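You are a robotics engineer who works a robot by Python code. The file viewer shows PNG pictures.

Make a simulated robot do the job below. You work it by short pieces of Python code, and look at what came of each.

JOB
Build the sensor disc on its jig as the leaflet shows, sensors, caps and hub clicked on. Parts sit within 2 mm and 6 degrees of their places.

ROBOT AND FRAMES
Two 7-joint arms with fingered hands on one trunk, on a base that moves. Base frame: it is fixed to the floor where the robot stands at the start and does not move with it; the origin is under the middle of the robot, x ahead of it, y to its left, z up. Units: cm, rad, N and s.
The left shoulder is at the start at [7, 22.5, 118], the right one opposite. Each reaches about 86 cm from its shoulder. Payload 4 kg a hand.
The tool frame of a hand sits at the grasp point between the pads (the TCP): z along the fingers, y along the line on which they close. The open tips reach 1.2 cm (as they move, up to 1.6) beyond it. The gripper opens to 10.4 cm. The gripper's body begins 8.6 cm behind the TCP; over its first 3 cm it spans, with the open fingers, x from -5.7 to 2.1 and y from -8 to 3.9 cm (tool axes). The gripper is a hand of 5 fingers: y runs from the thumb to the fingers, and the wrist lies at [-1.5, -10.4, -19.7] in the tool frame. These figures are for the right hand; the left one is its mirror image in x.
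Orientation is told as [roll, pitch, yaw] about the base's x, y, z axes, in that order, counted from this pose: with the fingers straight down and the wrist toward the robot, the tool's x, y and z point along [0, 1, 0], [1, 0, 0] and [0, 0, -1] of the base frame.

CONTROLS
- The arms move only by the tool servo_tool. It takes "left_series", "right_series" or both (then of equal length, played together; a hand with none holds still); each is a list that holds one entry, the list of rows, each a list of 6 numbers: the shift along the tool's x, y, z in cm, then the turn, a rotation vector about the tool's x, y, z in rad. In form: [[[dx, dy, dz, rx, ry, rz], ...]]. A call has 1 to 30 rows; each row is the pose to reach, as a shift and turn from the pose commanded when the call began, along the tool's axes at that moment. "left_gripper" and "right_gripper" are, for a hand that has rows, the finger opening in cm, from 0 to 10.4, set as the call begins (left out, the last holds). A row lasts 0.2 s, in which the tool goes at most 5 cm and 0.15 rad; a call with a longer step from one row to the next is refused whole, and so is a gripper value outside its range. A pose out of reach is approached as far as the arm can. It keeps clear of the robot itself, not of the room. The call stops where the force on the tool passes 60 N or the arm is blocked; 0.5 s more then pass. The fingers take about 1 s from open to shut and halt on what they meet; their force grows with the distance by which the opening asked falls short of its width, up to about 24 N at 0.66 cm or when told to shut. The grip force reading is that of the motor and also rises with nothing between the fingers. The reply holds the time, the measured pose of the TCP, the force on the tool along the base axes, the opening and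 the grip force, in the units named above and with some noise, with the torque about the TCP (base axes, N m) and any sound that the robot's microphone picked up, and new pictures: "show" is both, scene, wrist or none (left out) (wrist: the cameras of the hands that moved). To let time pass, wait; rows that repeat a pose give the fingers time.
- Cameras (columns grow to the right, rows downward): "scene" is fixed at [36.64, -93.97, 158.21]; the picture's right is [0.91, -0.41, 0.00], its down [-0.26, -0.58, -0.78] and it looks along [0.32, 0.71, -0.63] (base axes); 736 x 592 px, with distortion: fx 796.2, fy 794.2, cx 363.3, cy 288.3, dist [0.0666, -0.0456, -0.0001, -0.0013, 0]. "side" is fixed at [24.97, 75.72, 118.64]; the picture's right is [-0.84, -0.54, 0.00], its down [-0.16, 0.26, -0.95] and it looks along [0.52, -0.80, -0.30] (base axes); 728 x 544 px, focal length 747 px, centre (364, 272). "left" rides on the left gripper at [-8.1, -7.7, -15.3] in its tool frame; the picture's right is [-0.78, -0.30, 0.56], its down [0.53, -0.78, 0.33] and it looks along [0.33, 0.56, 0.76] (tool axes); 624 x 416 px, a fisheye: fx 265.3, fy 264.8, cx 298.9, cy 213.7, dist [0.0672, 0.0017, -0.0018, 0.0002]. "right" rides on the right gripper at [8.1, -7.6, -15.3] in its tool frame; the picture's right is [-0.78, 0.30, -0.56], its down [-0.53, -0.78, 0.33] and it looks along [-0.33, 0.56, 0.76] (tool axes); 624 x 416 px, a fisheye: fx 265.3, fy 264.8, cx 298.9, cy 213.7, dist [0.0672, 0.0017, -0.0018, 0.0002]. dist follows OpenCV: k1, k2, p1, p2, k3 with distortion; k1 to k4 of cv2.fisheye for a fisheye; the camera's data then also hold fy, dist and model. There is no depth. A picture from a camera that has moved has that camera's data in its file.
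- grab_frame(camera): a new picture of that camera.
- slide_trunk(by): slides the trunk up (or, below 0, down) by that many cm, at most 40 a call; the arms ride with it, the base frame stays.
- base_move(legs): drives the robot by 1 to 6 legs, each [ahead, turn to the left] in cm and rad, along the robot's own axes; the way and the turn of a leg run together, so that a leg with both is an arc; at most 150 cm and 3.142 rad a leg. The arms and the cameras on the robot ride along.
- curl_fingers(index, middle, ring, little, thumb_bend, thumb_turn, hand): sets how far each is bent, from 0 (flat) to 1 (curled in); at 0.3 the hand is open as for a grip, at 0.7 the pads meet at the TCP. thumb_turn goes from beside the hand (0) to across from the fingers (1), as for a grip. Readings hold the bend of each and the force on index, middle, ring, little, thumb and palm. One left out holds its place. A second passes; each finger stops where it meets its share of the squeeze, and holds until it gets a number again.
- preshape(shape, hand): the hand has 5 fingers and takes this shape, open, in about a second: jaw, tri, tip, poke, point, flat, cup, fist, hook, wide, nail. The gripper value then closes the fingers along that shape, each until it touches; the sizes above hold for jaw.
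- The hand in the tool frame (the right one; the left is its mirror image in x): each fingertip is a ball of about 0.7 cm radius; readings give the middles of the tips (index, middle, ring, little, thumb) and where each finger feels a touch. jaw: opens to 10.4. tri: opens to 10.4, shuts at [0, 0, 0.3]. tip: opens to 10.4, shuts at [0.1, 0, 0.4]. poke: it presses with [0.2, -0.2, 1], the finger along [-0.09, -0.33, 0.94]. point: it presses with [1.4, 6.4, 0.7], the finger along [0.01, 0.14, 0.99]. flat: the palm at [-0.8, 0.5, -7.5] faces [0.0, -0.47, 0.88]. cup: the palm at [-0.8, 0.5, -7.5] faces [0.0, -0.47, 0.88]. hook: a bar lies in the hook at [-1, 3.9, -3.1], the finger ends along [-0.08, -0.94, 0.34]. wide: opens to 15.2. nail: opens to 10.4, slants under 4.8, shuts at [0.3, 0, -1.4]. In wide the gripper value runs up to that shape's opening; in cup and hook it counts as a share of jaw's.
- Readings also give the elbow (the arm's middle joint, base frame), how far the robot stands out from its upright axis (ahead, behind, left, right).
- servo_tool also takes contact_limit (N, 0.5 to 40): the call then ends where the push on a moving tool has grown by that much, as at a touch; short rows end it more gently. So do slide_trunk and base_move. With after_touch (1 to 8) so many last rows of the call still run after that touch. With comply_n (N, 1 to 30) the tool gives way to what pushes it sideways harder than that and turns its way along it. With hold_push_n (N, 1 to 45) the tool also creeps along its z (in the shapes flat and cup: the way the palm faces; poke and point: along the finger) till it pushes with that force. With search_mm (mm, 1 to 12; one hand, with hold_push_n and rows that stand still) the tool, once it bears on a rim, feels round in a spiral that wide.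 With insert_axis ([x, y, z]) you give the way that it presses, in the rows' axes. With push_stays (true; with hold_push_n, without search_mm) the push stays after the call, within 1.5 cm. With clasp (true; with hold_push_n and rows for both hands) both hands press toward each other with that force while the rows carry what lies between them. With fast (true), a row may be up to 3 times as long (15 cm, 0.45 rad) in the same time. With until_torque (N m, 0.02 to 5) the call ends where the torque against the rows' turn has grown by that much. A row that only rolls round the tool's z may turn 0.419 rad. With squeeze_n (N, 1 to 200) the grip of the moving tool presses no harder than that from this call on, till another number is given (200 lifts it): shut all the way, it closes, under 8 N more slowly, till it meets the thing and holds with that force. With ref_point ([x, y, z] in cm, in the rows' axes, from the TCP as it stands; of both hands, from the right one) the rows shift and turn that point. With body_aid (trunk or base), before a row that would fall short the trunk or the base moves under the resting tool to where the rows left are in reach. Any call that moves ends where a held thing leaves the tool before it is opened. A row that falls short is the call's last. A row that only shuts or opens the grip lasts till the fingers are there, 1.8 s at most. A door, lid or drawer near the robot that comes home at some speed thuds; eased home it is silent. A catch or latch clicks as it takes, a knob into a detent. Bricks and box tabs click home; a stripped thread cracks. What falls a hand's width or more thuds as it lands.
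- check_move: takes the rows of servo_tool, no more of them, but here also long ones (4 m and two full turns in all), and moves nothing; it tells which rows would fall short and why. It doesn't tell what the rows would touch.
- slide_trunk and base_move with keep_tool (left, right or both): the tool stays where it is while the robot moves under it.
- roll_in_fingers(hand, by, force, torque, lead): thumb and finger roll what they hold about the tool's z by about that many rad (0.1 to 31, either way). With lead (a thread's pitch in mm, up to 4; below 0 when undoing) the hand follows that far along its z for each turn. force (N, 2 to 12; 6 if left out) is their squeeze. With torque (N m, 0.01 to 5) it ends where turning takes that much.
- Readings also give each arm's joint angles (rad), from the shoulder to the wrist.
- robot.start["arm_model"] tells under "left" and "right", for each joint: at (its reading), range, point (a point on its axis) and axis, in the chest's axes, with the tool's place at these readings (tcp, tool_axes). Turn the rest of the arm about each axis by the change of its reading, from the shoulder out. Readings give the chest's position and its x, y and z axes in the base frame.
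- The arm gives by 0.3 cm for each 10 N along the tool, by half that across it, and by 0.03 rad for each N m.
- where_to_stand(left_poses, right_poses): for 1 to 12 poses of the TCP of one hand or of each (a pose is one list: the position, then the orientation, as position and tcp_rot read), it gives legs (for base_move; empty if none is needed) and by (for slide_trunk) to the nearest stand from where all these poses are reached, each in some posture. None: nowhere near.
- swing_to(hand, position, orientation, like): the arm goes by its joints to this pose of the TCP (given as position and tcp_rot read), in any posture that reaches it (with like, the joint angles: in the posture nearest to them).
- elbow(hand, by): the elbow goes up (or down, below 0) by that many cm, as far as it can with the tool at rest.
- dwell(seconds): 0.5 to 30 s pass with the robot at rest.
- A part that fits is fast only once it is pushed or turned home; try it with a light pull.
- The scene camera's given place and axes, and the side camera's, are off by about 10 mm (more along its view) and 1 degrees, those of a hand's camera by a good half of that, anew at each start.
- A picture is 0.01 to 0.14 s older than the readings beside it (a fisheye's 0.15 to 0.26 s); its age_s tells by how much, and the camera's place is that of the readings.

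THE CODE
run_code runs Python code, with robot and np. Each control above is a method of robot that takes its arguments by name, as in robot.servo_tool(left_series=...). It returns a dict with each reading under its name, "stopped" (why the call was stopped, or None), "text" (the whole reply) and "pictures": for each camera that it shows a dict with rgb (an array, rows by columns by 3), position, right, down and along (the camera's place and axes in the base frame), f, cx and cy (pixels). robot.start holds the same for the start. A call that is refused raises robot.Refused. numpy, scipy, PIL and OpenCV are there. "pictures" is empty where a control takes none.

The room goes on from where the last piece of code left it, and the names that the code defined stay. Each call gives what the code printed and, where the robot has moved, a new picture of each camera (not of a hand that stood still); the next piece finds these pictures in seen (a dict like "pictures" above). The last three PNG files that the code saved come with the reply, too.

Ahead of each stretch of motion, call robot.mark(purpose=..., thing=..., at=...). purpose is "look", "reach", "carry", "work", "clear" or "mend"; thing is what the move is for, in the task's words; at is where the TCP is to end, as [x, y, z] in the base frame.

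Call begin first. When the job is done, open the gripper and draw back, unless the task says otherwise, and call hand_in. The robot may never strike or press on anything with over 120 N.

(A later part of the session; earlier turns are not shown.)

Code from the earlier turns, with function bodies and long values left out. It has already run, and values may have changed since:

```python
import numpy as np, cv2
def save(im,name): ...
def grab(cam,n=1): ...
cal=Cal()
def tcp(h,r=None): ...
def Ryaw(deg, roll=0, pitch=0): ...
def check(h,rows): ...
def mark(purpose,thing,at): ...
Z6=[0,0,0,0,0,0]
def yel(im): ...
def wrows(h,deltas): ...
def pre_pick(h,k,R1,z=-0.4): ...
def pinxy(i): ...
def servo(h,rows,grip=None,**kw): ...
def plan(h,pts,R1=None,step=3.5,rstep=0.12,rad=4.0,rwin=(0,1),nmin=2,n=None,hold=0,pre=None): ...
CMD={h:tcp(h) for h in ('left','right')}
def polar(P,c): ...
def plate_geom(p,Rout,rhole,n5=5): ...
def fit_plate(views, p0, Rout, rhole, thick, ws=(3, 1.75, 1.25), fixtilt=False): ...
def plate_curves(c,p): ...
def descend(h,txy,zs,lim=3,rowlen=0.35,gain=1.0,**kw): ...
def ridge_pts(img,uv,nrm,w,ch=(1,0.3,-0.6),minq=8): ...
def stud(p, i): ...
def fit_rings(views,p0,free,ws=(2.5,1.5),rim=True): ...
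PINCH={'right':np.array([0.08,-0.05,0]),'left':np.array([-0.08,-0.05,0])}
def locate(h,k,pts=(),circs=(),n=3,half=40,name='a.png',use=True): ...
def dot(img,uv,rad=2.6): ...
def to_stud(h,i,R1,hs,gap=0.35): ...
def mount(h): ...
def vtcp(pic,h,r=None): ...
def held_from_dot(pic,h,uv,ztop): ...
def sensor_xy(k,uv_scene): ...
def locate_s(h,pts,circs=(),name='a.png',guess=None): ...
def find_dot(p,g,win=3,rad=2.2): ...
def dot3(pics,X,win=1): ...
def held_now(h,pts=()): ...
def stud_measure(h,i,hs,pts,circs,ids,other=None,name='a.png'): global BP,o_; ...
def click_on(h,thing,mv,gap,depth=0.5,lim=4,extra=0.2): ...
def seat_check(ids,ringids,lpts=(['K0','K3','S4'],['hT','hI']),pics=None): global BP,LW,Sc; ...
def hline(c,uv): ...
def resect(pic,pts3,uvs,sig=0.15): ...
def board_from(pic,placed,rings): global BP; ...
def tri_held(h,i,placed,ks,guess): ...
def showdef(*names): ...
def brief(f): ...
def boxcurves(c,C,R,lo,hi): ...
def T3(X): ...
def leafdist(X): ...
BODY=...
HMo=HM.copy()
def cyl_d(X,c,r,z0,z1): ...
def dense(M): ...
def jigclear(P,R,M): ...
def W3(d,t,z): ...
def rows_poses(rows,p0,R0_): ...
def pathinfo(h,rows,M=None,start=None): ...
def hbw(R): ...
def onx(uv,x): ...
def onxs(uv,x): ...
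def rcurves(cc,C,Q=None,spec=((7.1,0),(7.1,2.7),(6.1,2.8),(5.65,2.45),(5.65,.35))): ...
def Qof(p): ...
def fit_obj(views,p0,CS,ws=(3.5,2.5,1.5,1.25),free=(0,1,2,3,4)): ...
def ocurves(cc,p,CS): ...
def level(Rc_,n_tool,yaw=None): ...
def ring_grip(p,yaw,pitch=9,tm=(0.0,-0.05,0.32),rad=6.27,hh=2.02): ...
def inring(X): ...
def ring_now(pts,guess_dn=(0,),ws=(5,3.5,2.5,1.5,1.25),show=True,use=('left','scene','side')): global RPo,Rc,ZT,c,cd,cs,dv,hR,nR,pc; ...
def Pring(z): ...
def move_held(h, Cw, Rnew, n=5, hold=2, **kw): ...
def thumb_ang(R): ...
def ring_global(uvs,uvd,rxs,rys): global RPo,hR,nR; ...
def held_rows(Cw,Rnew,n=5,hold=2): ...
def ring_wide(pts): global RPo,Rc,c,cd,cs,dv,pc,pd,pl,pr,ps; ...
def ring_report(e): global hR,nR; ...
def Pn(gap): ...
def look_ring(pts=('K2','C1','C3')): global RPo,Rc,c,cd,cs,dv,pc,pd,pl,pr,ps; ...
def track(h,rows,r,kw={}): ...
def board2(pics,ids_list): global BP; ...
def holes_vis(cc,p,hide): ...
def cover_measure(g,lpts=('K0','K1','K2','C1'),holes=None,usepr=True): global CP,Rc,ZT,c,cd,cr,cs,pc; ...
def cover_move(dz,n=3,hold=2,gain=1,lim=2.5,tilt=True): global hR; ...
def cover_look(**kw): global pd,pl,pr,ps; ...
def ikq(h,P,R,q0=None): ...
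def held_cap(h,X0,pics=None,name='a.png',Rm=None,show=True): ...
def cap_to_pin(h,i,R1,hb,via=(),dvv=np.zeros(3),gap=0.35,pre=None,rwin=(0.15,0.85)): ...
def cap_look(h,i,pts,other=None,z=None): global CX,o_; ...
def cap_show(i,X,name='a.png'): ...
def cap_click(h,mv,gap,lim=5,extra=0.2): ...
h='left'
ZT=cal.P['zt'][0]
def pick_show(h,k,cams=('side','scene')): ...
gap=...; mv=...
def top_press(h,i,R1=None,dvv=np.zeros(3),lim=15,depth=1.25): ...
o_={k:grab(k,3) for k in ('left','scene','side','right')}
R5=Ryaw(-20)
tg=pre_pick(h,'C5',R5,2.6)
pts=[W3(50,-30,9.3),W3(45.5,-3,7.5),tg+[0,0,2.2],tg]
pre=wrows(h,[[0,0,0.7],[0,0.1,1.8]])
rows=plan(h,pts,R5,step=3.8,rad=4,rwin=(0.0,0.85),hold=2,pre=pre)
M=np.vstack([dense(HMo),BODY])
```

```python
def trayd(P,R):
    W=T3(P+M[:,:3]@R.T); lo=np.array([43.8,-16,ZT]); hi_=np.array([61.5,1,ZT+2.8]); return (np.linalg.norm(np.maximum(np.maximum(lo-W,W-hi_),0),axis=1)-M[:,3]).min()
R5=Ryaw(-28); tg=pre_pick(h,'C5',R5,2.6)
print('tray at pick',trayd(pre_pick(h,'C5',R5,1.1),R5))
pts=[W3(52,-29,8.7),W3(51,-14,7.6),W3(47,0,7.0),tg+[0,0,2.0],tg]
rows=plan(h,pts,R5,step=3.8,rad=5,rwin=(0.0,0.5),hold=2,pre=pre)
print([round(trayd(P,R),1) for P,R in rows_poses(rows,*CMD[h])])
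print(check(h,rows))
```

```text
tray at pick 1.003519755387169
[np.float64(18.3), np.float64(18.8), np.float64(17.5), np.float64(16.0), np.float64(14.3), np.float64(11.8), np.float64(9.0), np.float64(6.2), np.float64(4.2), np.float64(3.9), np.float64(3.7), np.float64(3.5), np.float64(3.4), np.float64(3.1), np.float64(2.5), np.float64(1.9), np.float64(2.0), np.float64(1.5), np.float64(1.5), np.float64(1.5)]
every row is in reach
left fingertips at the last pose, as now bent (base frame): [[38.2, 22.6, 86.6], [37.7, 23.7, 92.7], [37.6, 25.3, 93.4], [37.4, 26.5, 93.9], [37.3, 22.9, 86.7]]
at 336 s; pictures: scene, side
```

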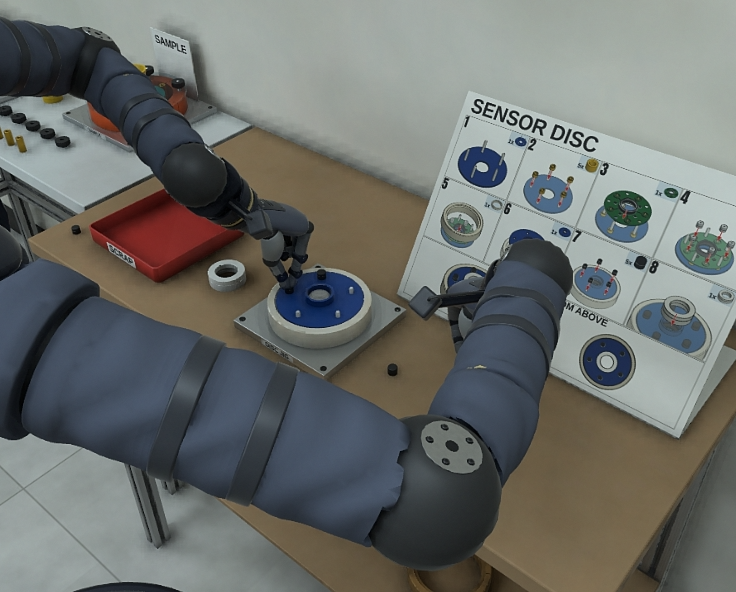

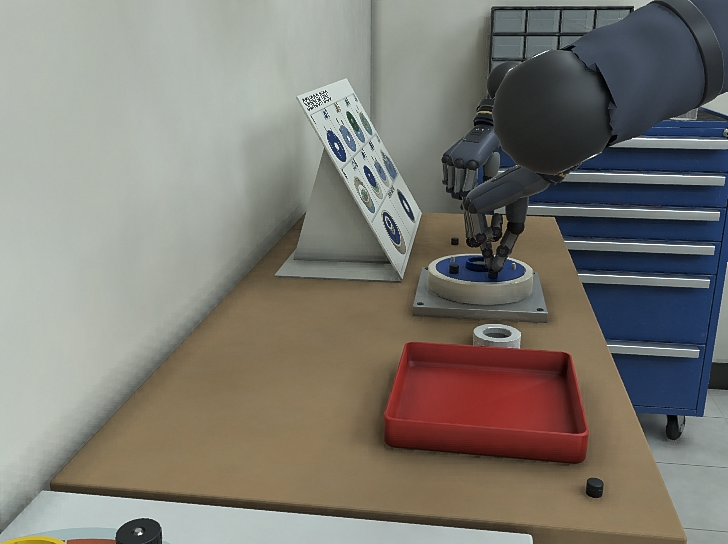

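```python
def leave(h,up=1.7):
    mark('clear','cap',tcp(h)[0]+[0,0,up]); z=tcp(h)[0][2]+up-CMD[h][0][2]
    r=servo(h,wrows(h,[[0,0,z*0.4],[0,0,z]])); assert not r['stopped']
    if np.abs(CMD[h][0]-tcp(h)[0]).max()>0.3: CMD[h]=(tcp(h)[0].copy(),CMD[h][1])
leave(h,1.6)
pts=[W3(52,-29,8.7),W3(51,-14,8.0),W3(47,0.5,7.5),tg+[0,0,2.0],tg]
mark('reach','cap',tg)
r=servo(h,plan(h,pts,R5,step=3.8,rad=5,rwin=(0.0,0.5),hold=2),grip=2.3)
print(T3(tcp(h)[0]),T3(tg))
if not r['stopped']: off=locate(h,'C5')
```

```text
left t=337.2 stop: None p [ 62.03 -11.67  91.93] rp [-0.005 -0.002] yaw -9.94 F [0.0, 1.1, -0.7] mF None open 0.01 gf 10.1 ff [0.1, 0.0, 0.1, 0.1, 0.1, 0.1] tips [-0.19  0.36  0.37] [ 0.23 -0.63  0.3 ] q [ 1.08  0.68 -1.57  2.19  0.44 -1.62  1.69]
   err [-0.07  0.13 -0.02]
left t=341.0 stop: None p [37.81 22.8  86.92] rp [0.007 0.002] yaw -27.82 F [0.4, -0.7, 0.4] mF [-0.15, 0.18, -0.39] open 2.17 gf 0.1 ff [0.0, 0.0, 0.0, 0.0, 0.0, 0.1] tips [-0.04  1.78  0.44] [ 0.02 -1.89  0.31] q [ 1.12  2.04 -2.09  2.13  0.29 -0.08  0.94]
   err [-0.29  0.1   0.19]
[[43.89   4.808 86.92 ]] [[44.111  4.592 86.727]]
91 left [-0.    -0.    -0.     0.007 -0.006  0.   ] C5(0.0,-0.0) 
C5 in tool [-0.208  0.095  2.429] fit 3.3 tips mid [-0.01  -0.055  0.375]
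at 341 s; pictures: scene, left, side, a.png
```

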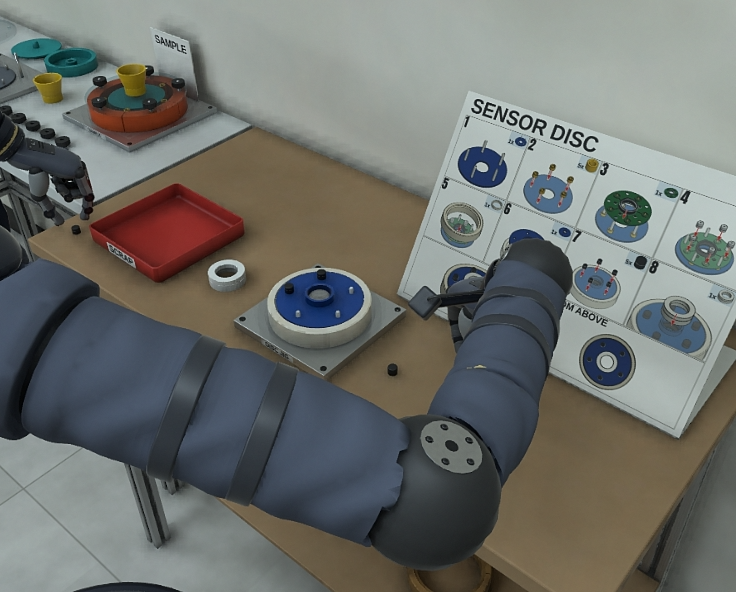

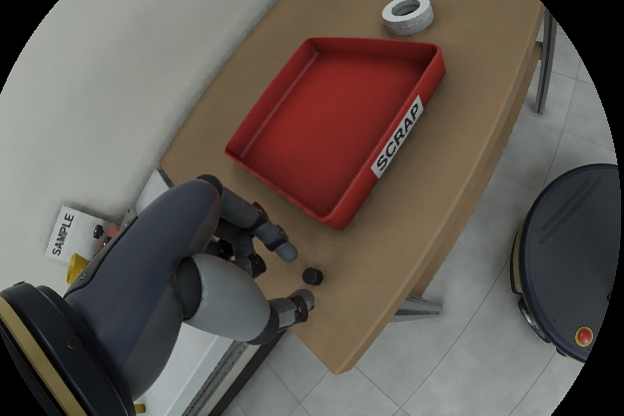

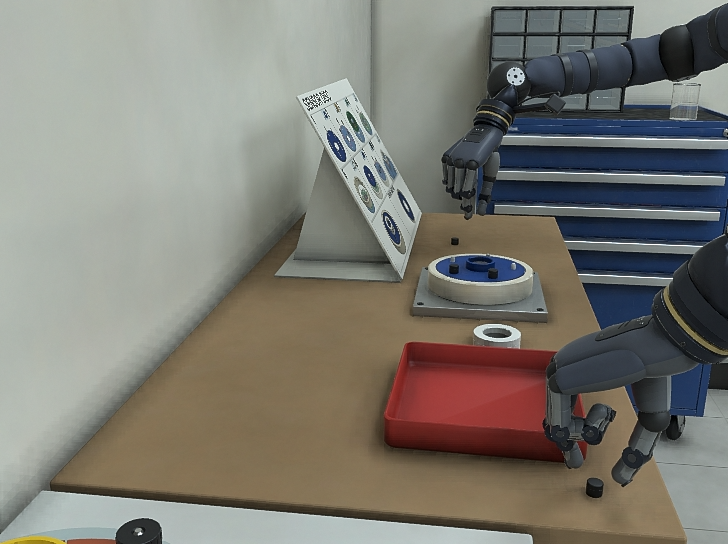

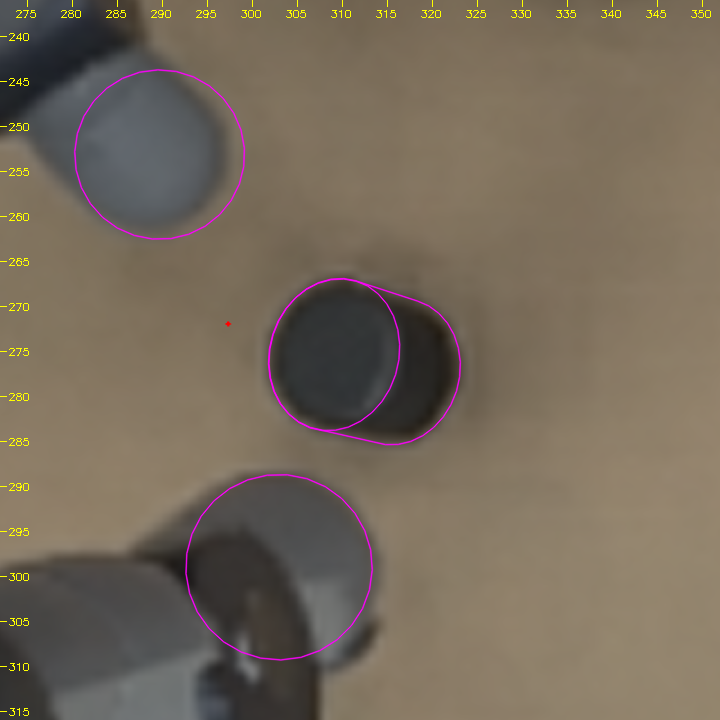

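```python
def cap_grab(h,k,off):
    Rc=tcp(h)[1]; d=Rc@(off-np.r_[PINCH[h][:2]*[0.8,1.2],0.55]); print(d)
    mark('reach','cap',tcp(h)[0]+d)
    r=servo(h,wrows(h,[d*[.7,.7,.3],d*[1,1,.6],d*[1,1,.85],d,d]),contact_limit=2.5)
    pick_show(h,k); return r
r=cap_grab(h,'C5',off)
```

```text
[ 0.144 -0.139 -1.88 ]
left t=342.6 stop: stopped in row 5 (left hand): the force on the tool changed by as much as was asked; the commanded pose now lies on the row's line, as far along as the tool got p [38.21 22.57 85.25] rp [0.007 0.001] yaw -27.70 F [0.2, 0.2, 0.5] mF None open 2.17 gf 0.1 ff [0.4, 0.0, 0.1, 0.0, 0.0, 0.0] tips [-0.04  1.78  0.44] [ 0.02 -1.89  0.31] q [ 1.24  2.02 -2.21  2.1   0.26 -0.09  0.94]
   >> ['left_touch: [[-0.41, 1.93, 1.25], -, -, -, -]', "stopped in row 5 (left hand): the force on the tool changed by as much as was asked; the commanded pose now lies on the row's line, as far along as the tool got"]
tips over table [0.676 0.812] cap in tool [-0.083 -0.096  0.268]
at 343 s; pictures: scene, left, side, a.png
```

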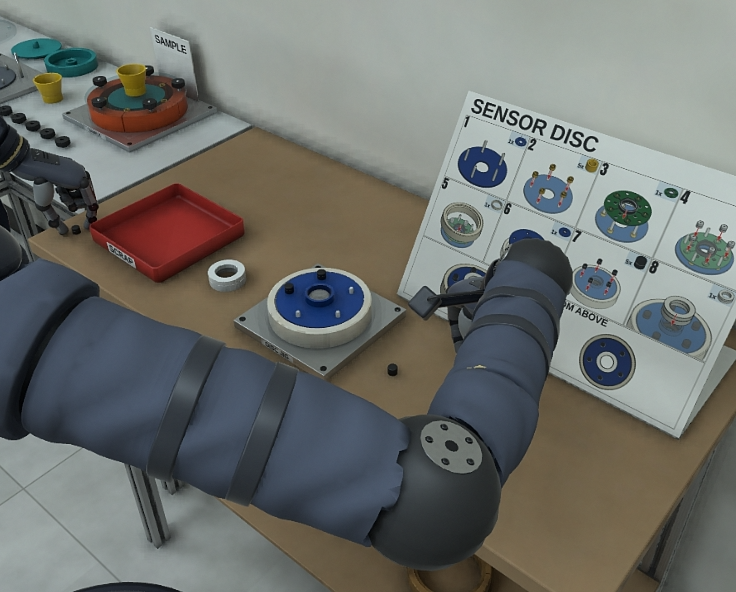

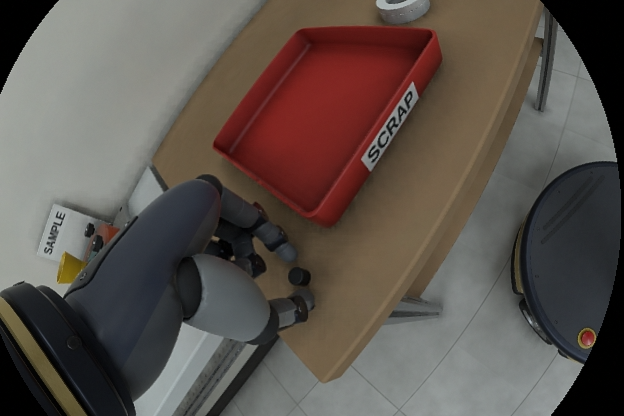

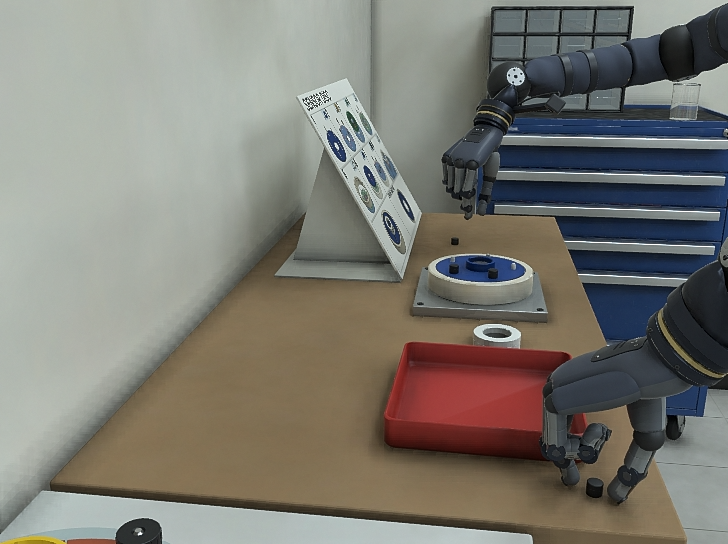

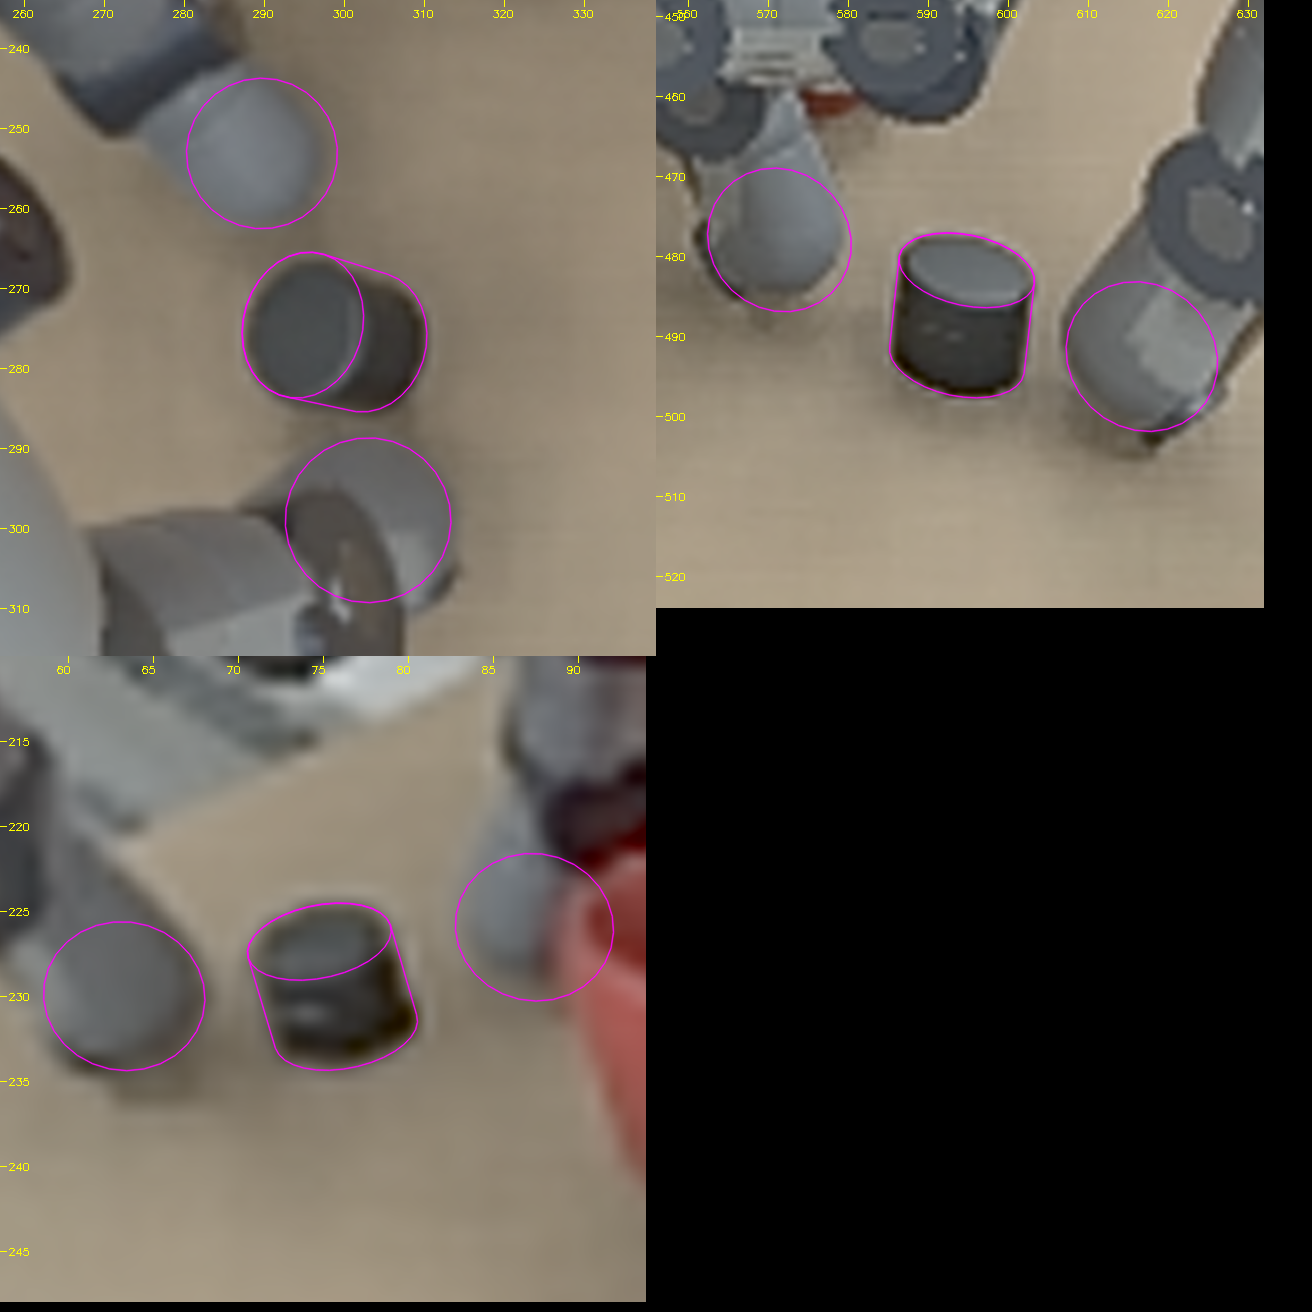

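```python
def cap_close(h):
    r=servo(h,[Z6]*2,grip=0,squeeze_n=8,hold_push_n=2.5)
    if r[h+'_grasp_force']<4: r=servo(h,[Z6]*2,grip=0,squeeze_n=8)
    s=1 if h=='right' else -1
    return held_cap(h,lambda pc,Rc:np.r_[(pc+Rc@[s*.08,-.05,0])[:2],cal.P['zt'][0]])
hb=cap_close(h)
R1=Ryaw(-45); pre=wrows(h,[[0,0,.7],[0,0,1.8]])
via=[W3(44.5,4,5.5),W3(47,-1,7.4),W3(50.5,-14,8.0),W3(50,-30,9.0)]
C=np.r_[pinxy(0),ZT+5.0]; tg=C+[0,0,.35]-R1@hb; hi=tg+[0,0,1.0]
rows=plan(h,via+[hi+[0,0,0.8],hi],R1,step=3.0,rad=3,rwin=(0.2,0.8),pre=pre)
print([round(float(trayd(P,R)),1) for P,R in rows_poses(rows,*CMD[h])]); print(T3(np.array([P for P,R in rows_poses(rows,*CMD[h])]))[-8:]-[0,0,ZT]); print(check(h,rows))
```

```text
left t=344.7 stop: None p [38.18 22.53 85.22] rp [ 0.007 -0.001] yaw -27.82 F [-0.7, 0.6, 3.7] mF [-0.07, 0.21, 3.47] open 0.73 gf 8.2 ff [9.5, 0.0, 0.0, 0.0, 8.0, 0.0] tips [-0.15  1.01  0.39] [ 0.03 -1.22  0.3 ] q [ 1.24  2.02 -2.22  2.1   0.26 -0.09  0.94]
   >> ['left_touch: [[-0.1, 0.62, 0.62], -, -, -, [-0.1, -0.7, 0.35]]']
cap bottom in tool [-0.152 -0.186  1.084] fit 5.8
[1.0, 1.3, 1.8, 2.0, 2.4, 3.0, 3.5, 3.7, 3.8, 4.0, 4.1, 4.2, 4.4, 5.2, 7.0, 9.2, 11.5, 13.8, 15.9, 17.8, 19.5, 21.1, 22.4, 22.6]
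[[ 50.052 -28.096   8.868]
 [ 49.894 -30.621   8.895]
 [ 49.671 -32.974   8.795]
 [ 49.432 -35.132   8.645]
 [ 49.216 -37.08    8.511]
 [ 49.026 -38.801   8.382]
 [ 48.863 -40.27    8.162]
 [ 48.773 -41.085   7.434]]
every row is in reach
left fingertips at the last pose, as now bent (base frame): [[62.2, -17.2, 91.3], [61.3, -15.9, 97.5], [61.6, -14.2, 98.1], [62.1, -13.1, 98.7], [60.2, -16.4, 91.4]]
at 345 s; pictures: scene, left, side, a.png
```

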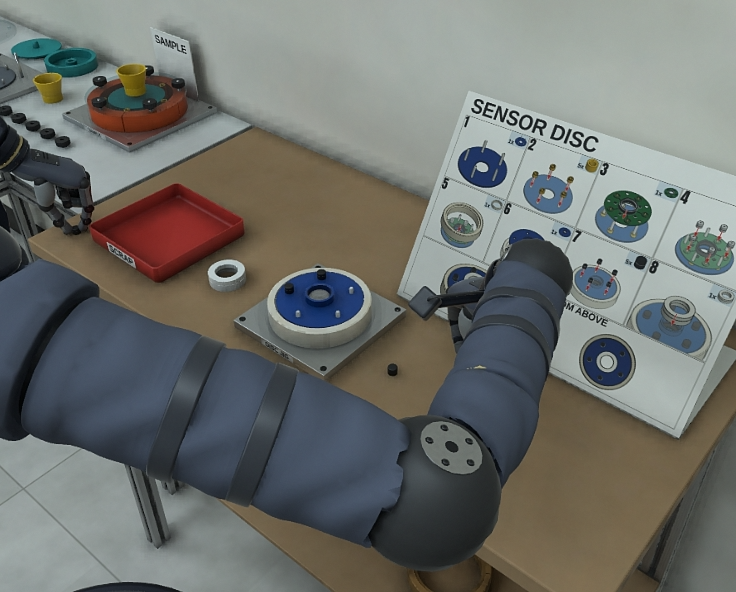

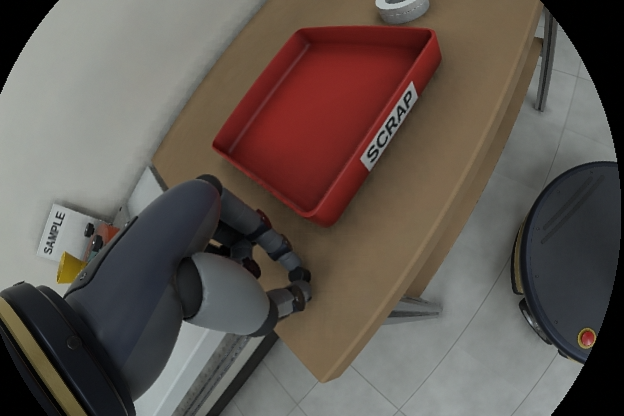

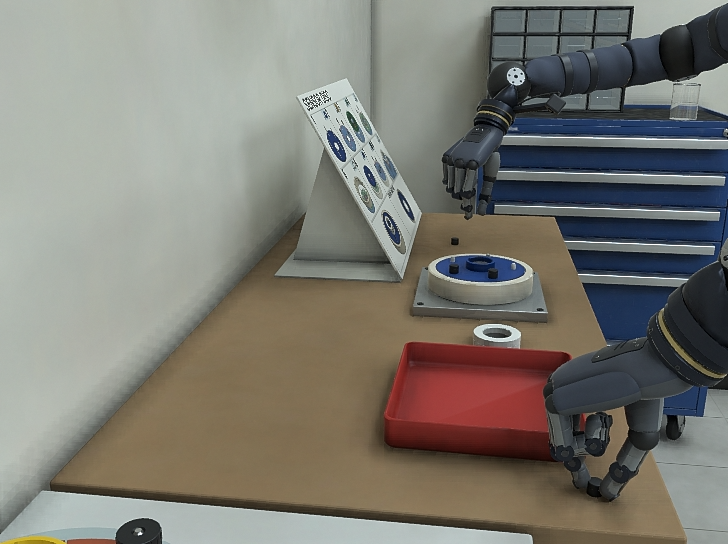

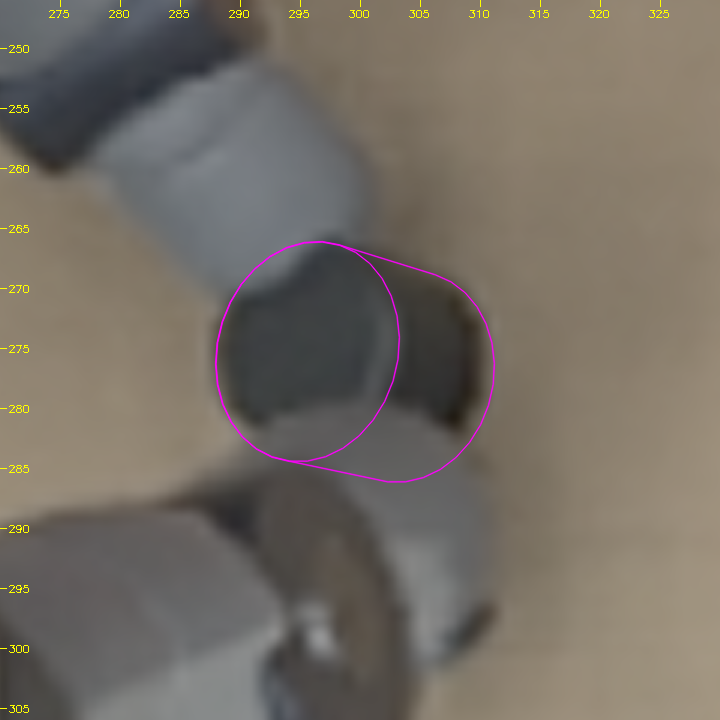

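```python
r=cap_to_pin(h,0,R1,hb,via=via,dvv=np.array([0.02,-0.02,0]),gap=0.35,pre=pre,rwin=(0.2,0.8))
if not r['stopped']: mv,gap=cap_look(h,0,['K0','K1','K3'],'right')
save(o_['left']['rgb'],'b.png')
```

```text
left t=350.0 stop: None p [ 61.15 -16.97  91.7 ] rp [0.001 0.001] yaw -44.84 F [-0.1, 0.2, -0.4] mF None open 0.92 gf 3.9 ff [3.2, 0.0, 0.0, 0.0, 3.4, 0.0] tips [-0.15  1.01  0.39] [-0.04 -1.21  0.3 ] q [ 1.06  0.7  -1.55  2.18  0.49 -1.24  1.16]
   >> ['left_touch: [[-0.1, 0.6, 0.48], -, -, -, [-0.13, -0.72, 0.37]]']
   err [-0.35 -0.19  0.14]
left t=351.2 stop: None p [ 61.44 -16.58  90.54] rp [0.001 0.001] yaw -44.84 F [-0.2, -0.6, 0.6] mF [0.22, 0.32, 0.15] open 0.92 gf 3.5 ff [3.4, 0.0, 0.0, 0.0, 3.3, 0.1] tips [-0.15  1.01  0.39] [-0.04 -1.21  0.3 ] q [ 1.04  0.7  -1.56  2.15  0.47 -1.21  1.15]
   >> ['left_touch: [[-0.12, 0.59, 0.41], -, -, -, [-0.11, -0.69, 0.34]]']
   err [-0.34  0.04  0.1 ]
94 left [-0.001  0.001  0.     0.007  0.025 -0.003] K0(-0.1,0.1) K1(-0.1,-0.0) K3(0.2,0.0) 
95 right [-0.001 -0.001 -0.     0.04  -0.028 -0.02 ] K0(-0.1,-0.0) K1(0.0,0.2) K2(0.0,0.1) C1(0.1,0.0) 
cap in tool [-0.191 -0.191  1.084] move [-0.195 -0.176] gap 0.36 fit 7.2 dv [ 0.293 -0.003  0.032]
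at 351 s; pictures: scene, left, side, a.png, b.png
```

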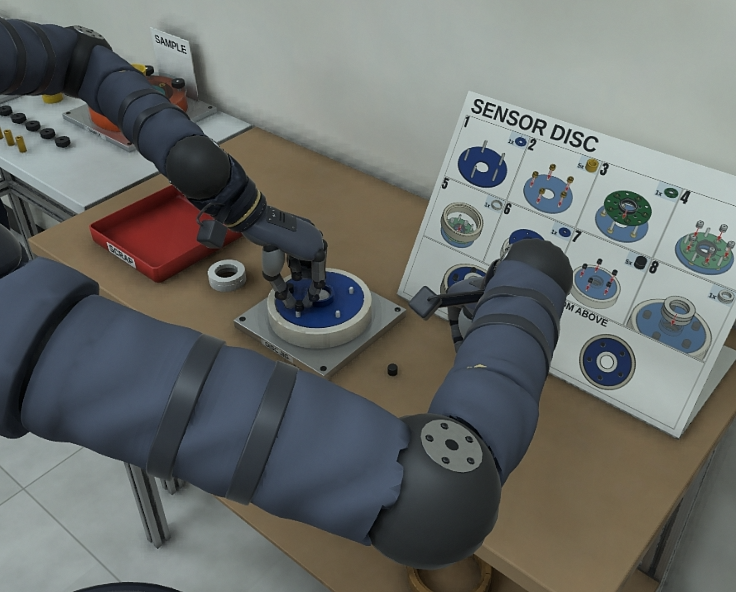

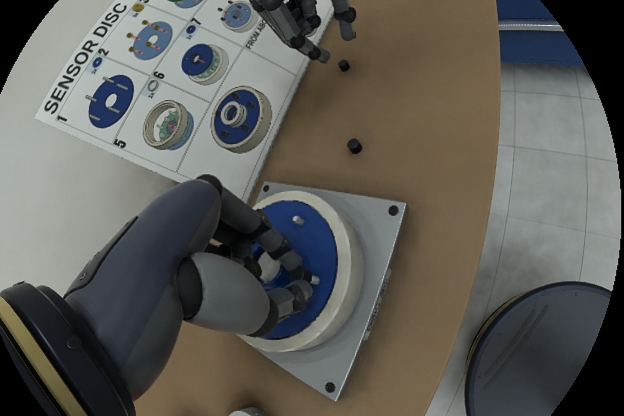

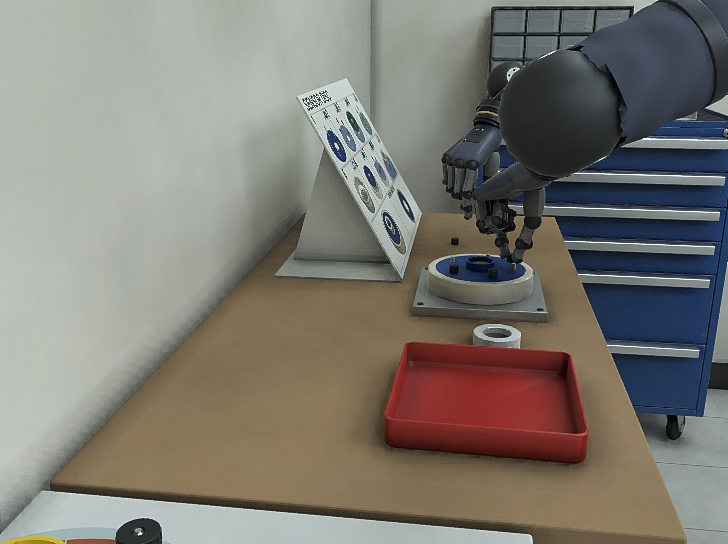

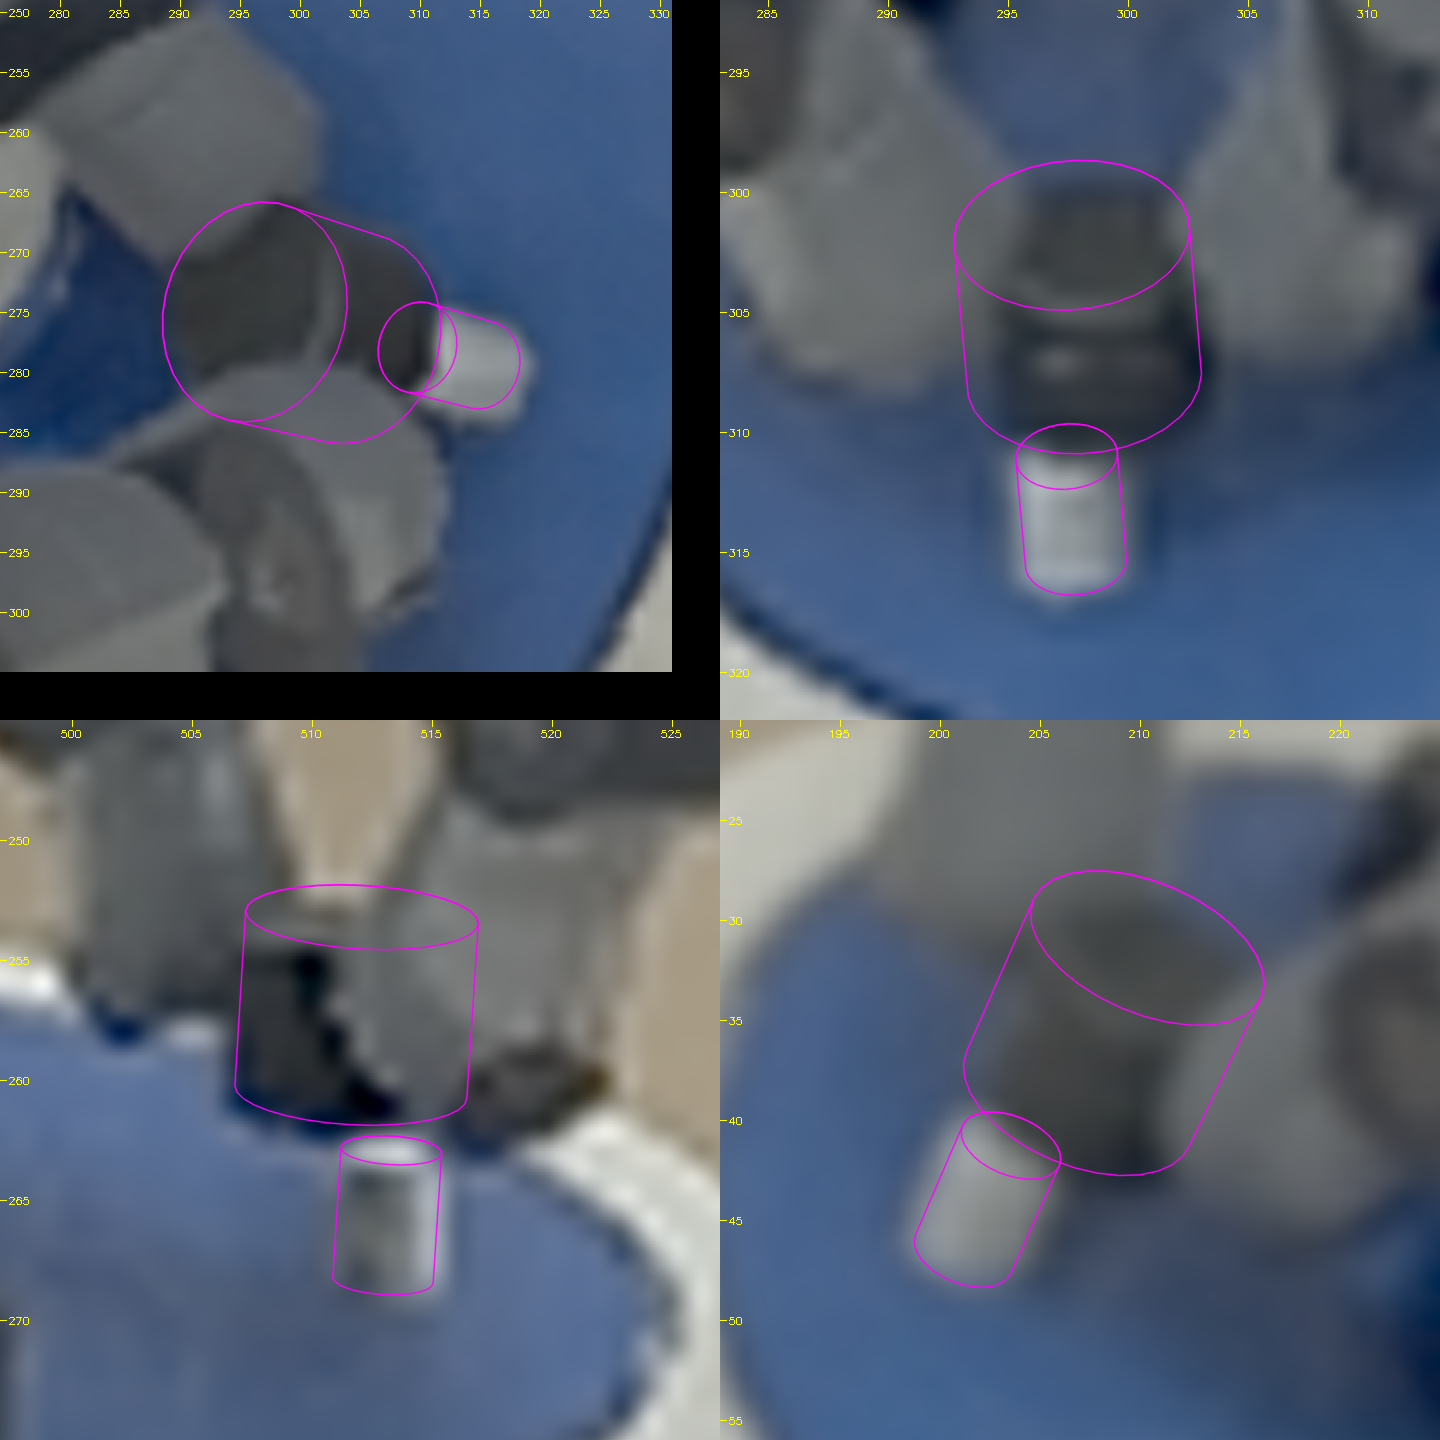

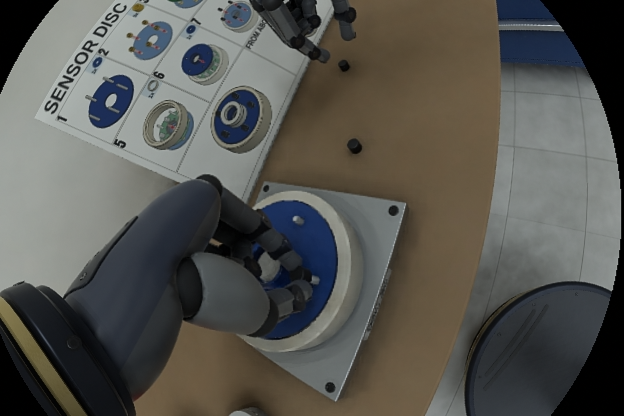

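```python
mv=np.array([-0.25,-0.18]); mark('work','cap',tcp(h)[0]+np.r_[mv,-1.0])
r=servo(h,wrows(h,[np.r_[mv*.6,-0.03],np.r_[mv,-0.08],np.r_[mv,-0.1],np.r_[mv,-0.1]]),contact_limit=2.5)
hb=hb+[0,0,0.06]
mv,gap=cap_look(h,0,['K0','K1','K3'],'right')
```

```text
left t=352.2 stop: None p [ 61.44 -16.78  90.39] rp [0.001 0.001] yaw -44.84 F [0.2, 0.0, 0.0] mF None open 0.92 gf 3.2 ff [3.3, 0.1, 0.0, 0.0, 3.3, 0.0] tips [-0.15  1.01  0.39] [-0.04 -1.21  0.3 ] q [ 1.03  0.7  -1.56  2.15  0.46 -1.21  1.15]
   >> ['left_touch: [[-0.14, 0.58, 0.51], -, -, -, [-0.02, -0.8, 0.38]]']
   err [-0.02  0.01  0.03]
96 left [-0.001 -0.001  0.002 -0.017 -0.095  0.009] K0(0.1,-0.1) K1(0.6,-0.2) K3(-0.2,0.1) 
97 right [-0.001 -0.001 -0.     0.039 -0.028 -0.017] K0(-0.1,-0.0) K1(0.0,0.2) K2(0.1,0.1) C1(0.1,0.0) 
cap in tool [-0.172 -0.184  1.144] move [ 0.015 -0.073] gap 0.17 fit 7.2 dv [0.069 0.079 0.051]
at 352 s; pictures: scene, side, a.png
```

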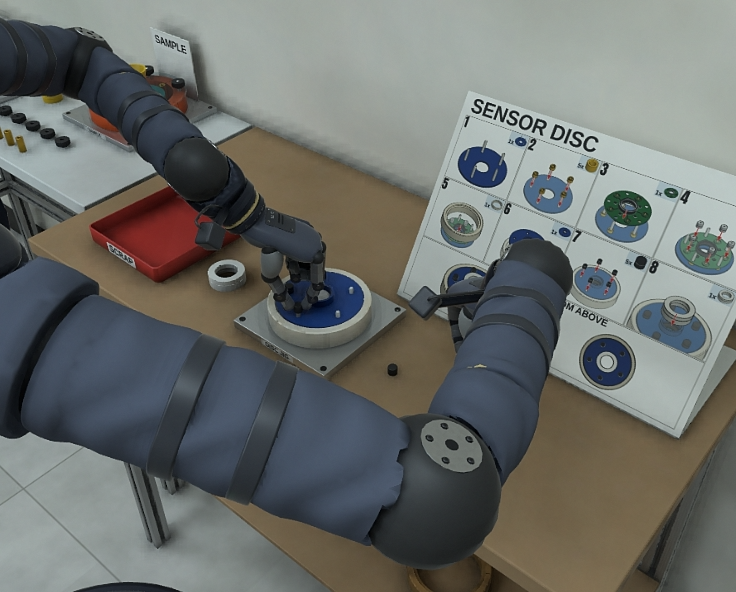

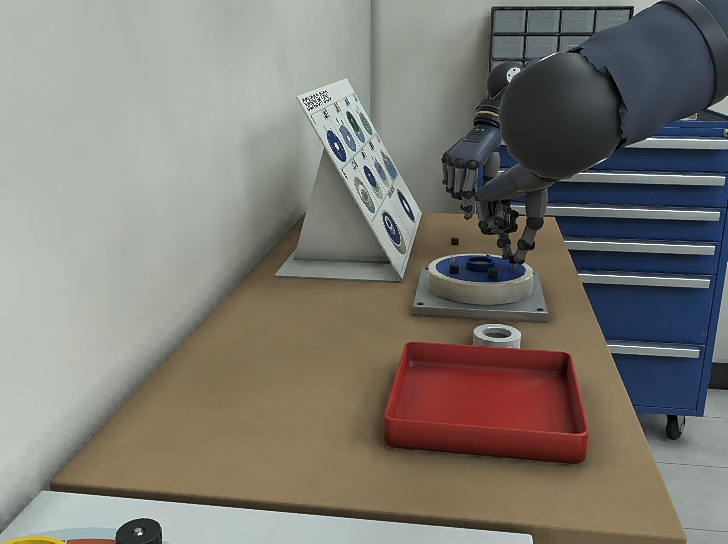

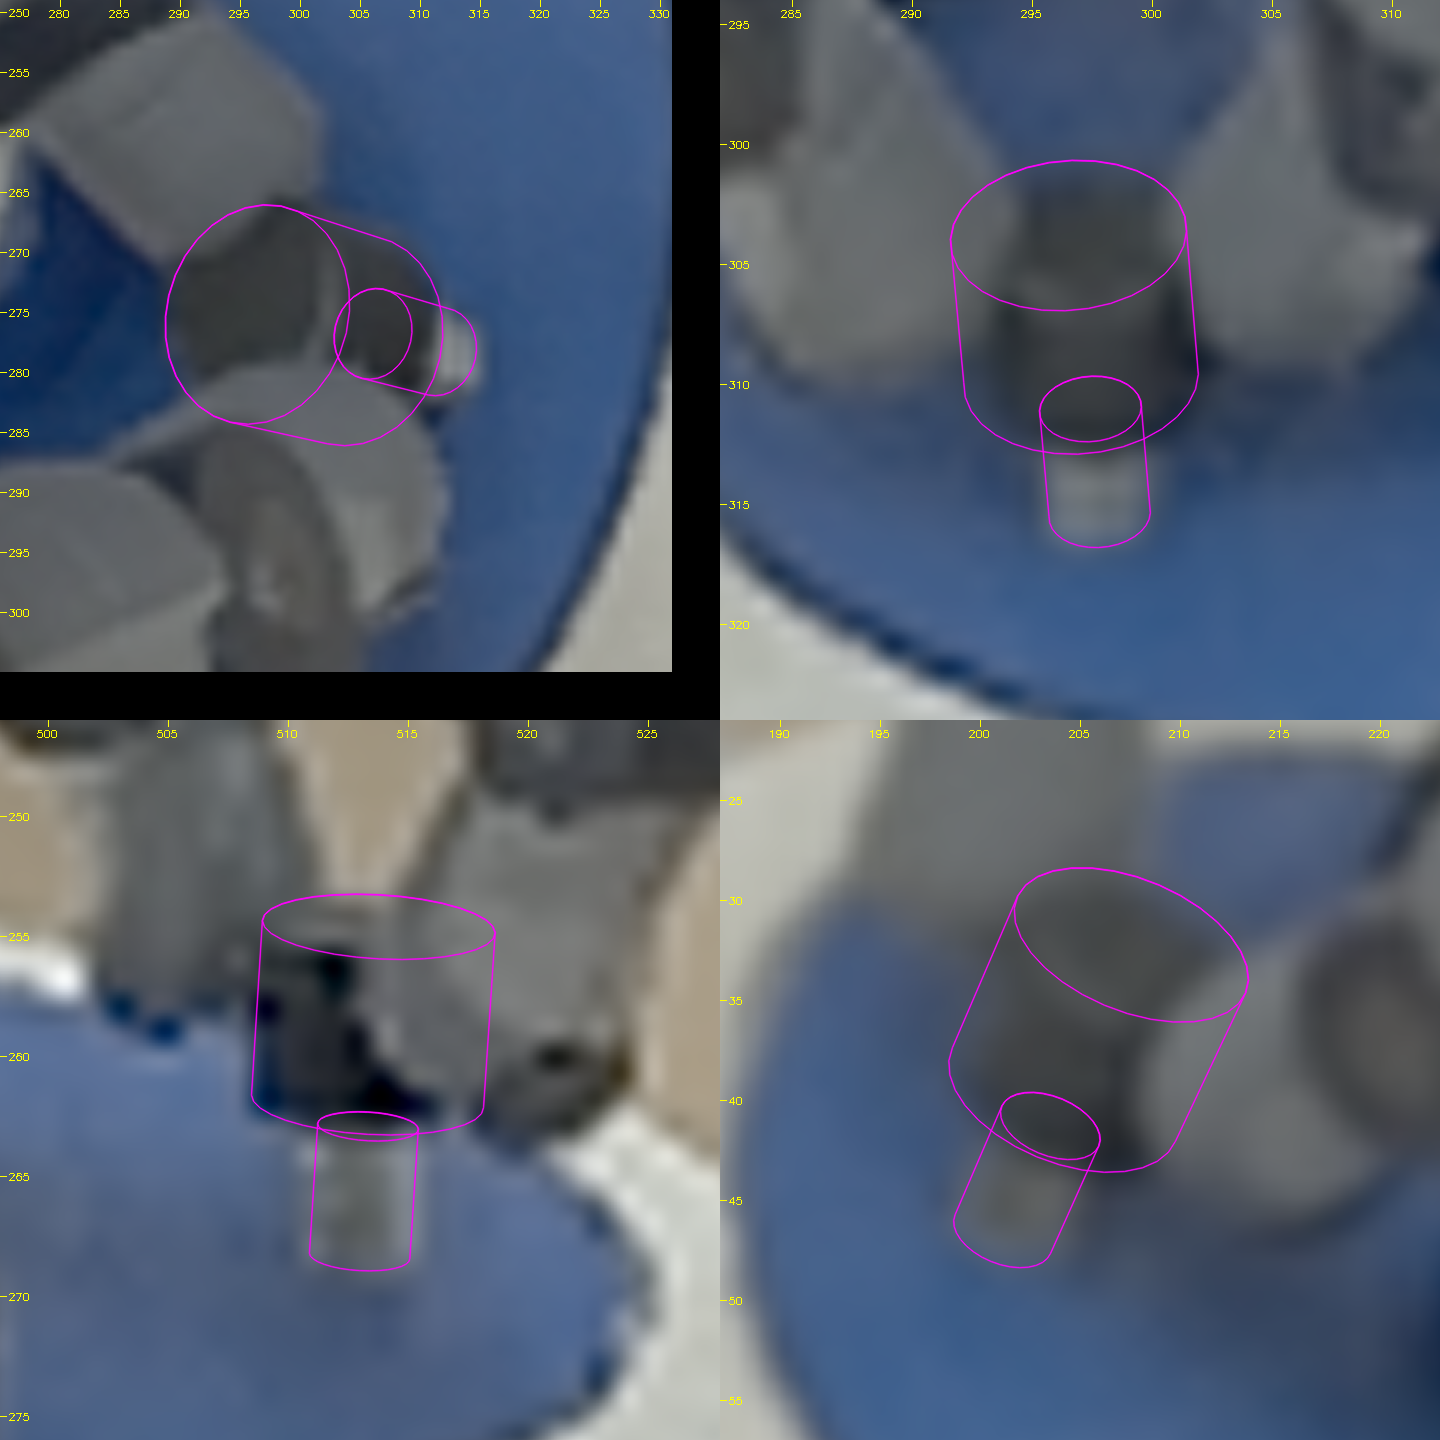

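```python
def cap_thread(h,i,mv,gap):
    z0=tcp(h)[0][2]; D=gap+0.77-0.08; n=int(np.ceil(D/0.15))
    r=servo(h,wrows(h,[np.r_[mv*min(1,k/1.5),-D*(k/n)**1.15] for k in range(1,n+1)]),contact_limit=3)
    print('above seat %.2f'%(gap+0.77-(z0-tcp(h)[0][2])))
    global o_
    o_={k:grab(k,3) for k in (h,'scene','side')}; cap_show(i,np.r_[pinxy(i),cal.P['zt'][0]+4.23+0.2]); return r
r=cap_thread(h,0,np.array([0,-0.02]),0.17)
```

```text
left t=353.7 stop: None p [ 61.44 -16.88  89.66] rp [0.001 0.   ] yaw -44.84 F [-0.4, 0.3, 1.6] mF None open 0.94 gf 4.4 ff [3.6, 0.1, 0.1, 0.0, 4.1, 0.0] tips [-0.15  1.01  0.39] [-0.04 -1.21  0.3 ] q [ 1.02  0.7  -1.57  2.14  0.44 -1.2   1.15]
   >> ['left_touch: [[-0.04, 0.59, 0.54], -, -, -, [-0.09, -0.76, 0.41]]']
   err [-0.02 -0.07  0.15]
above seat 0.21
at 354 s; pictures: scene, left, side, a.png
```

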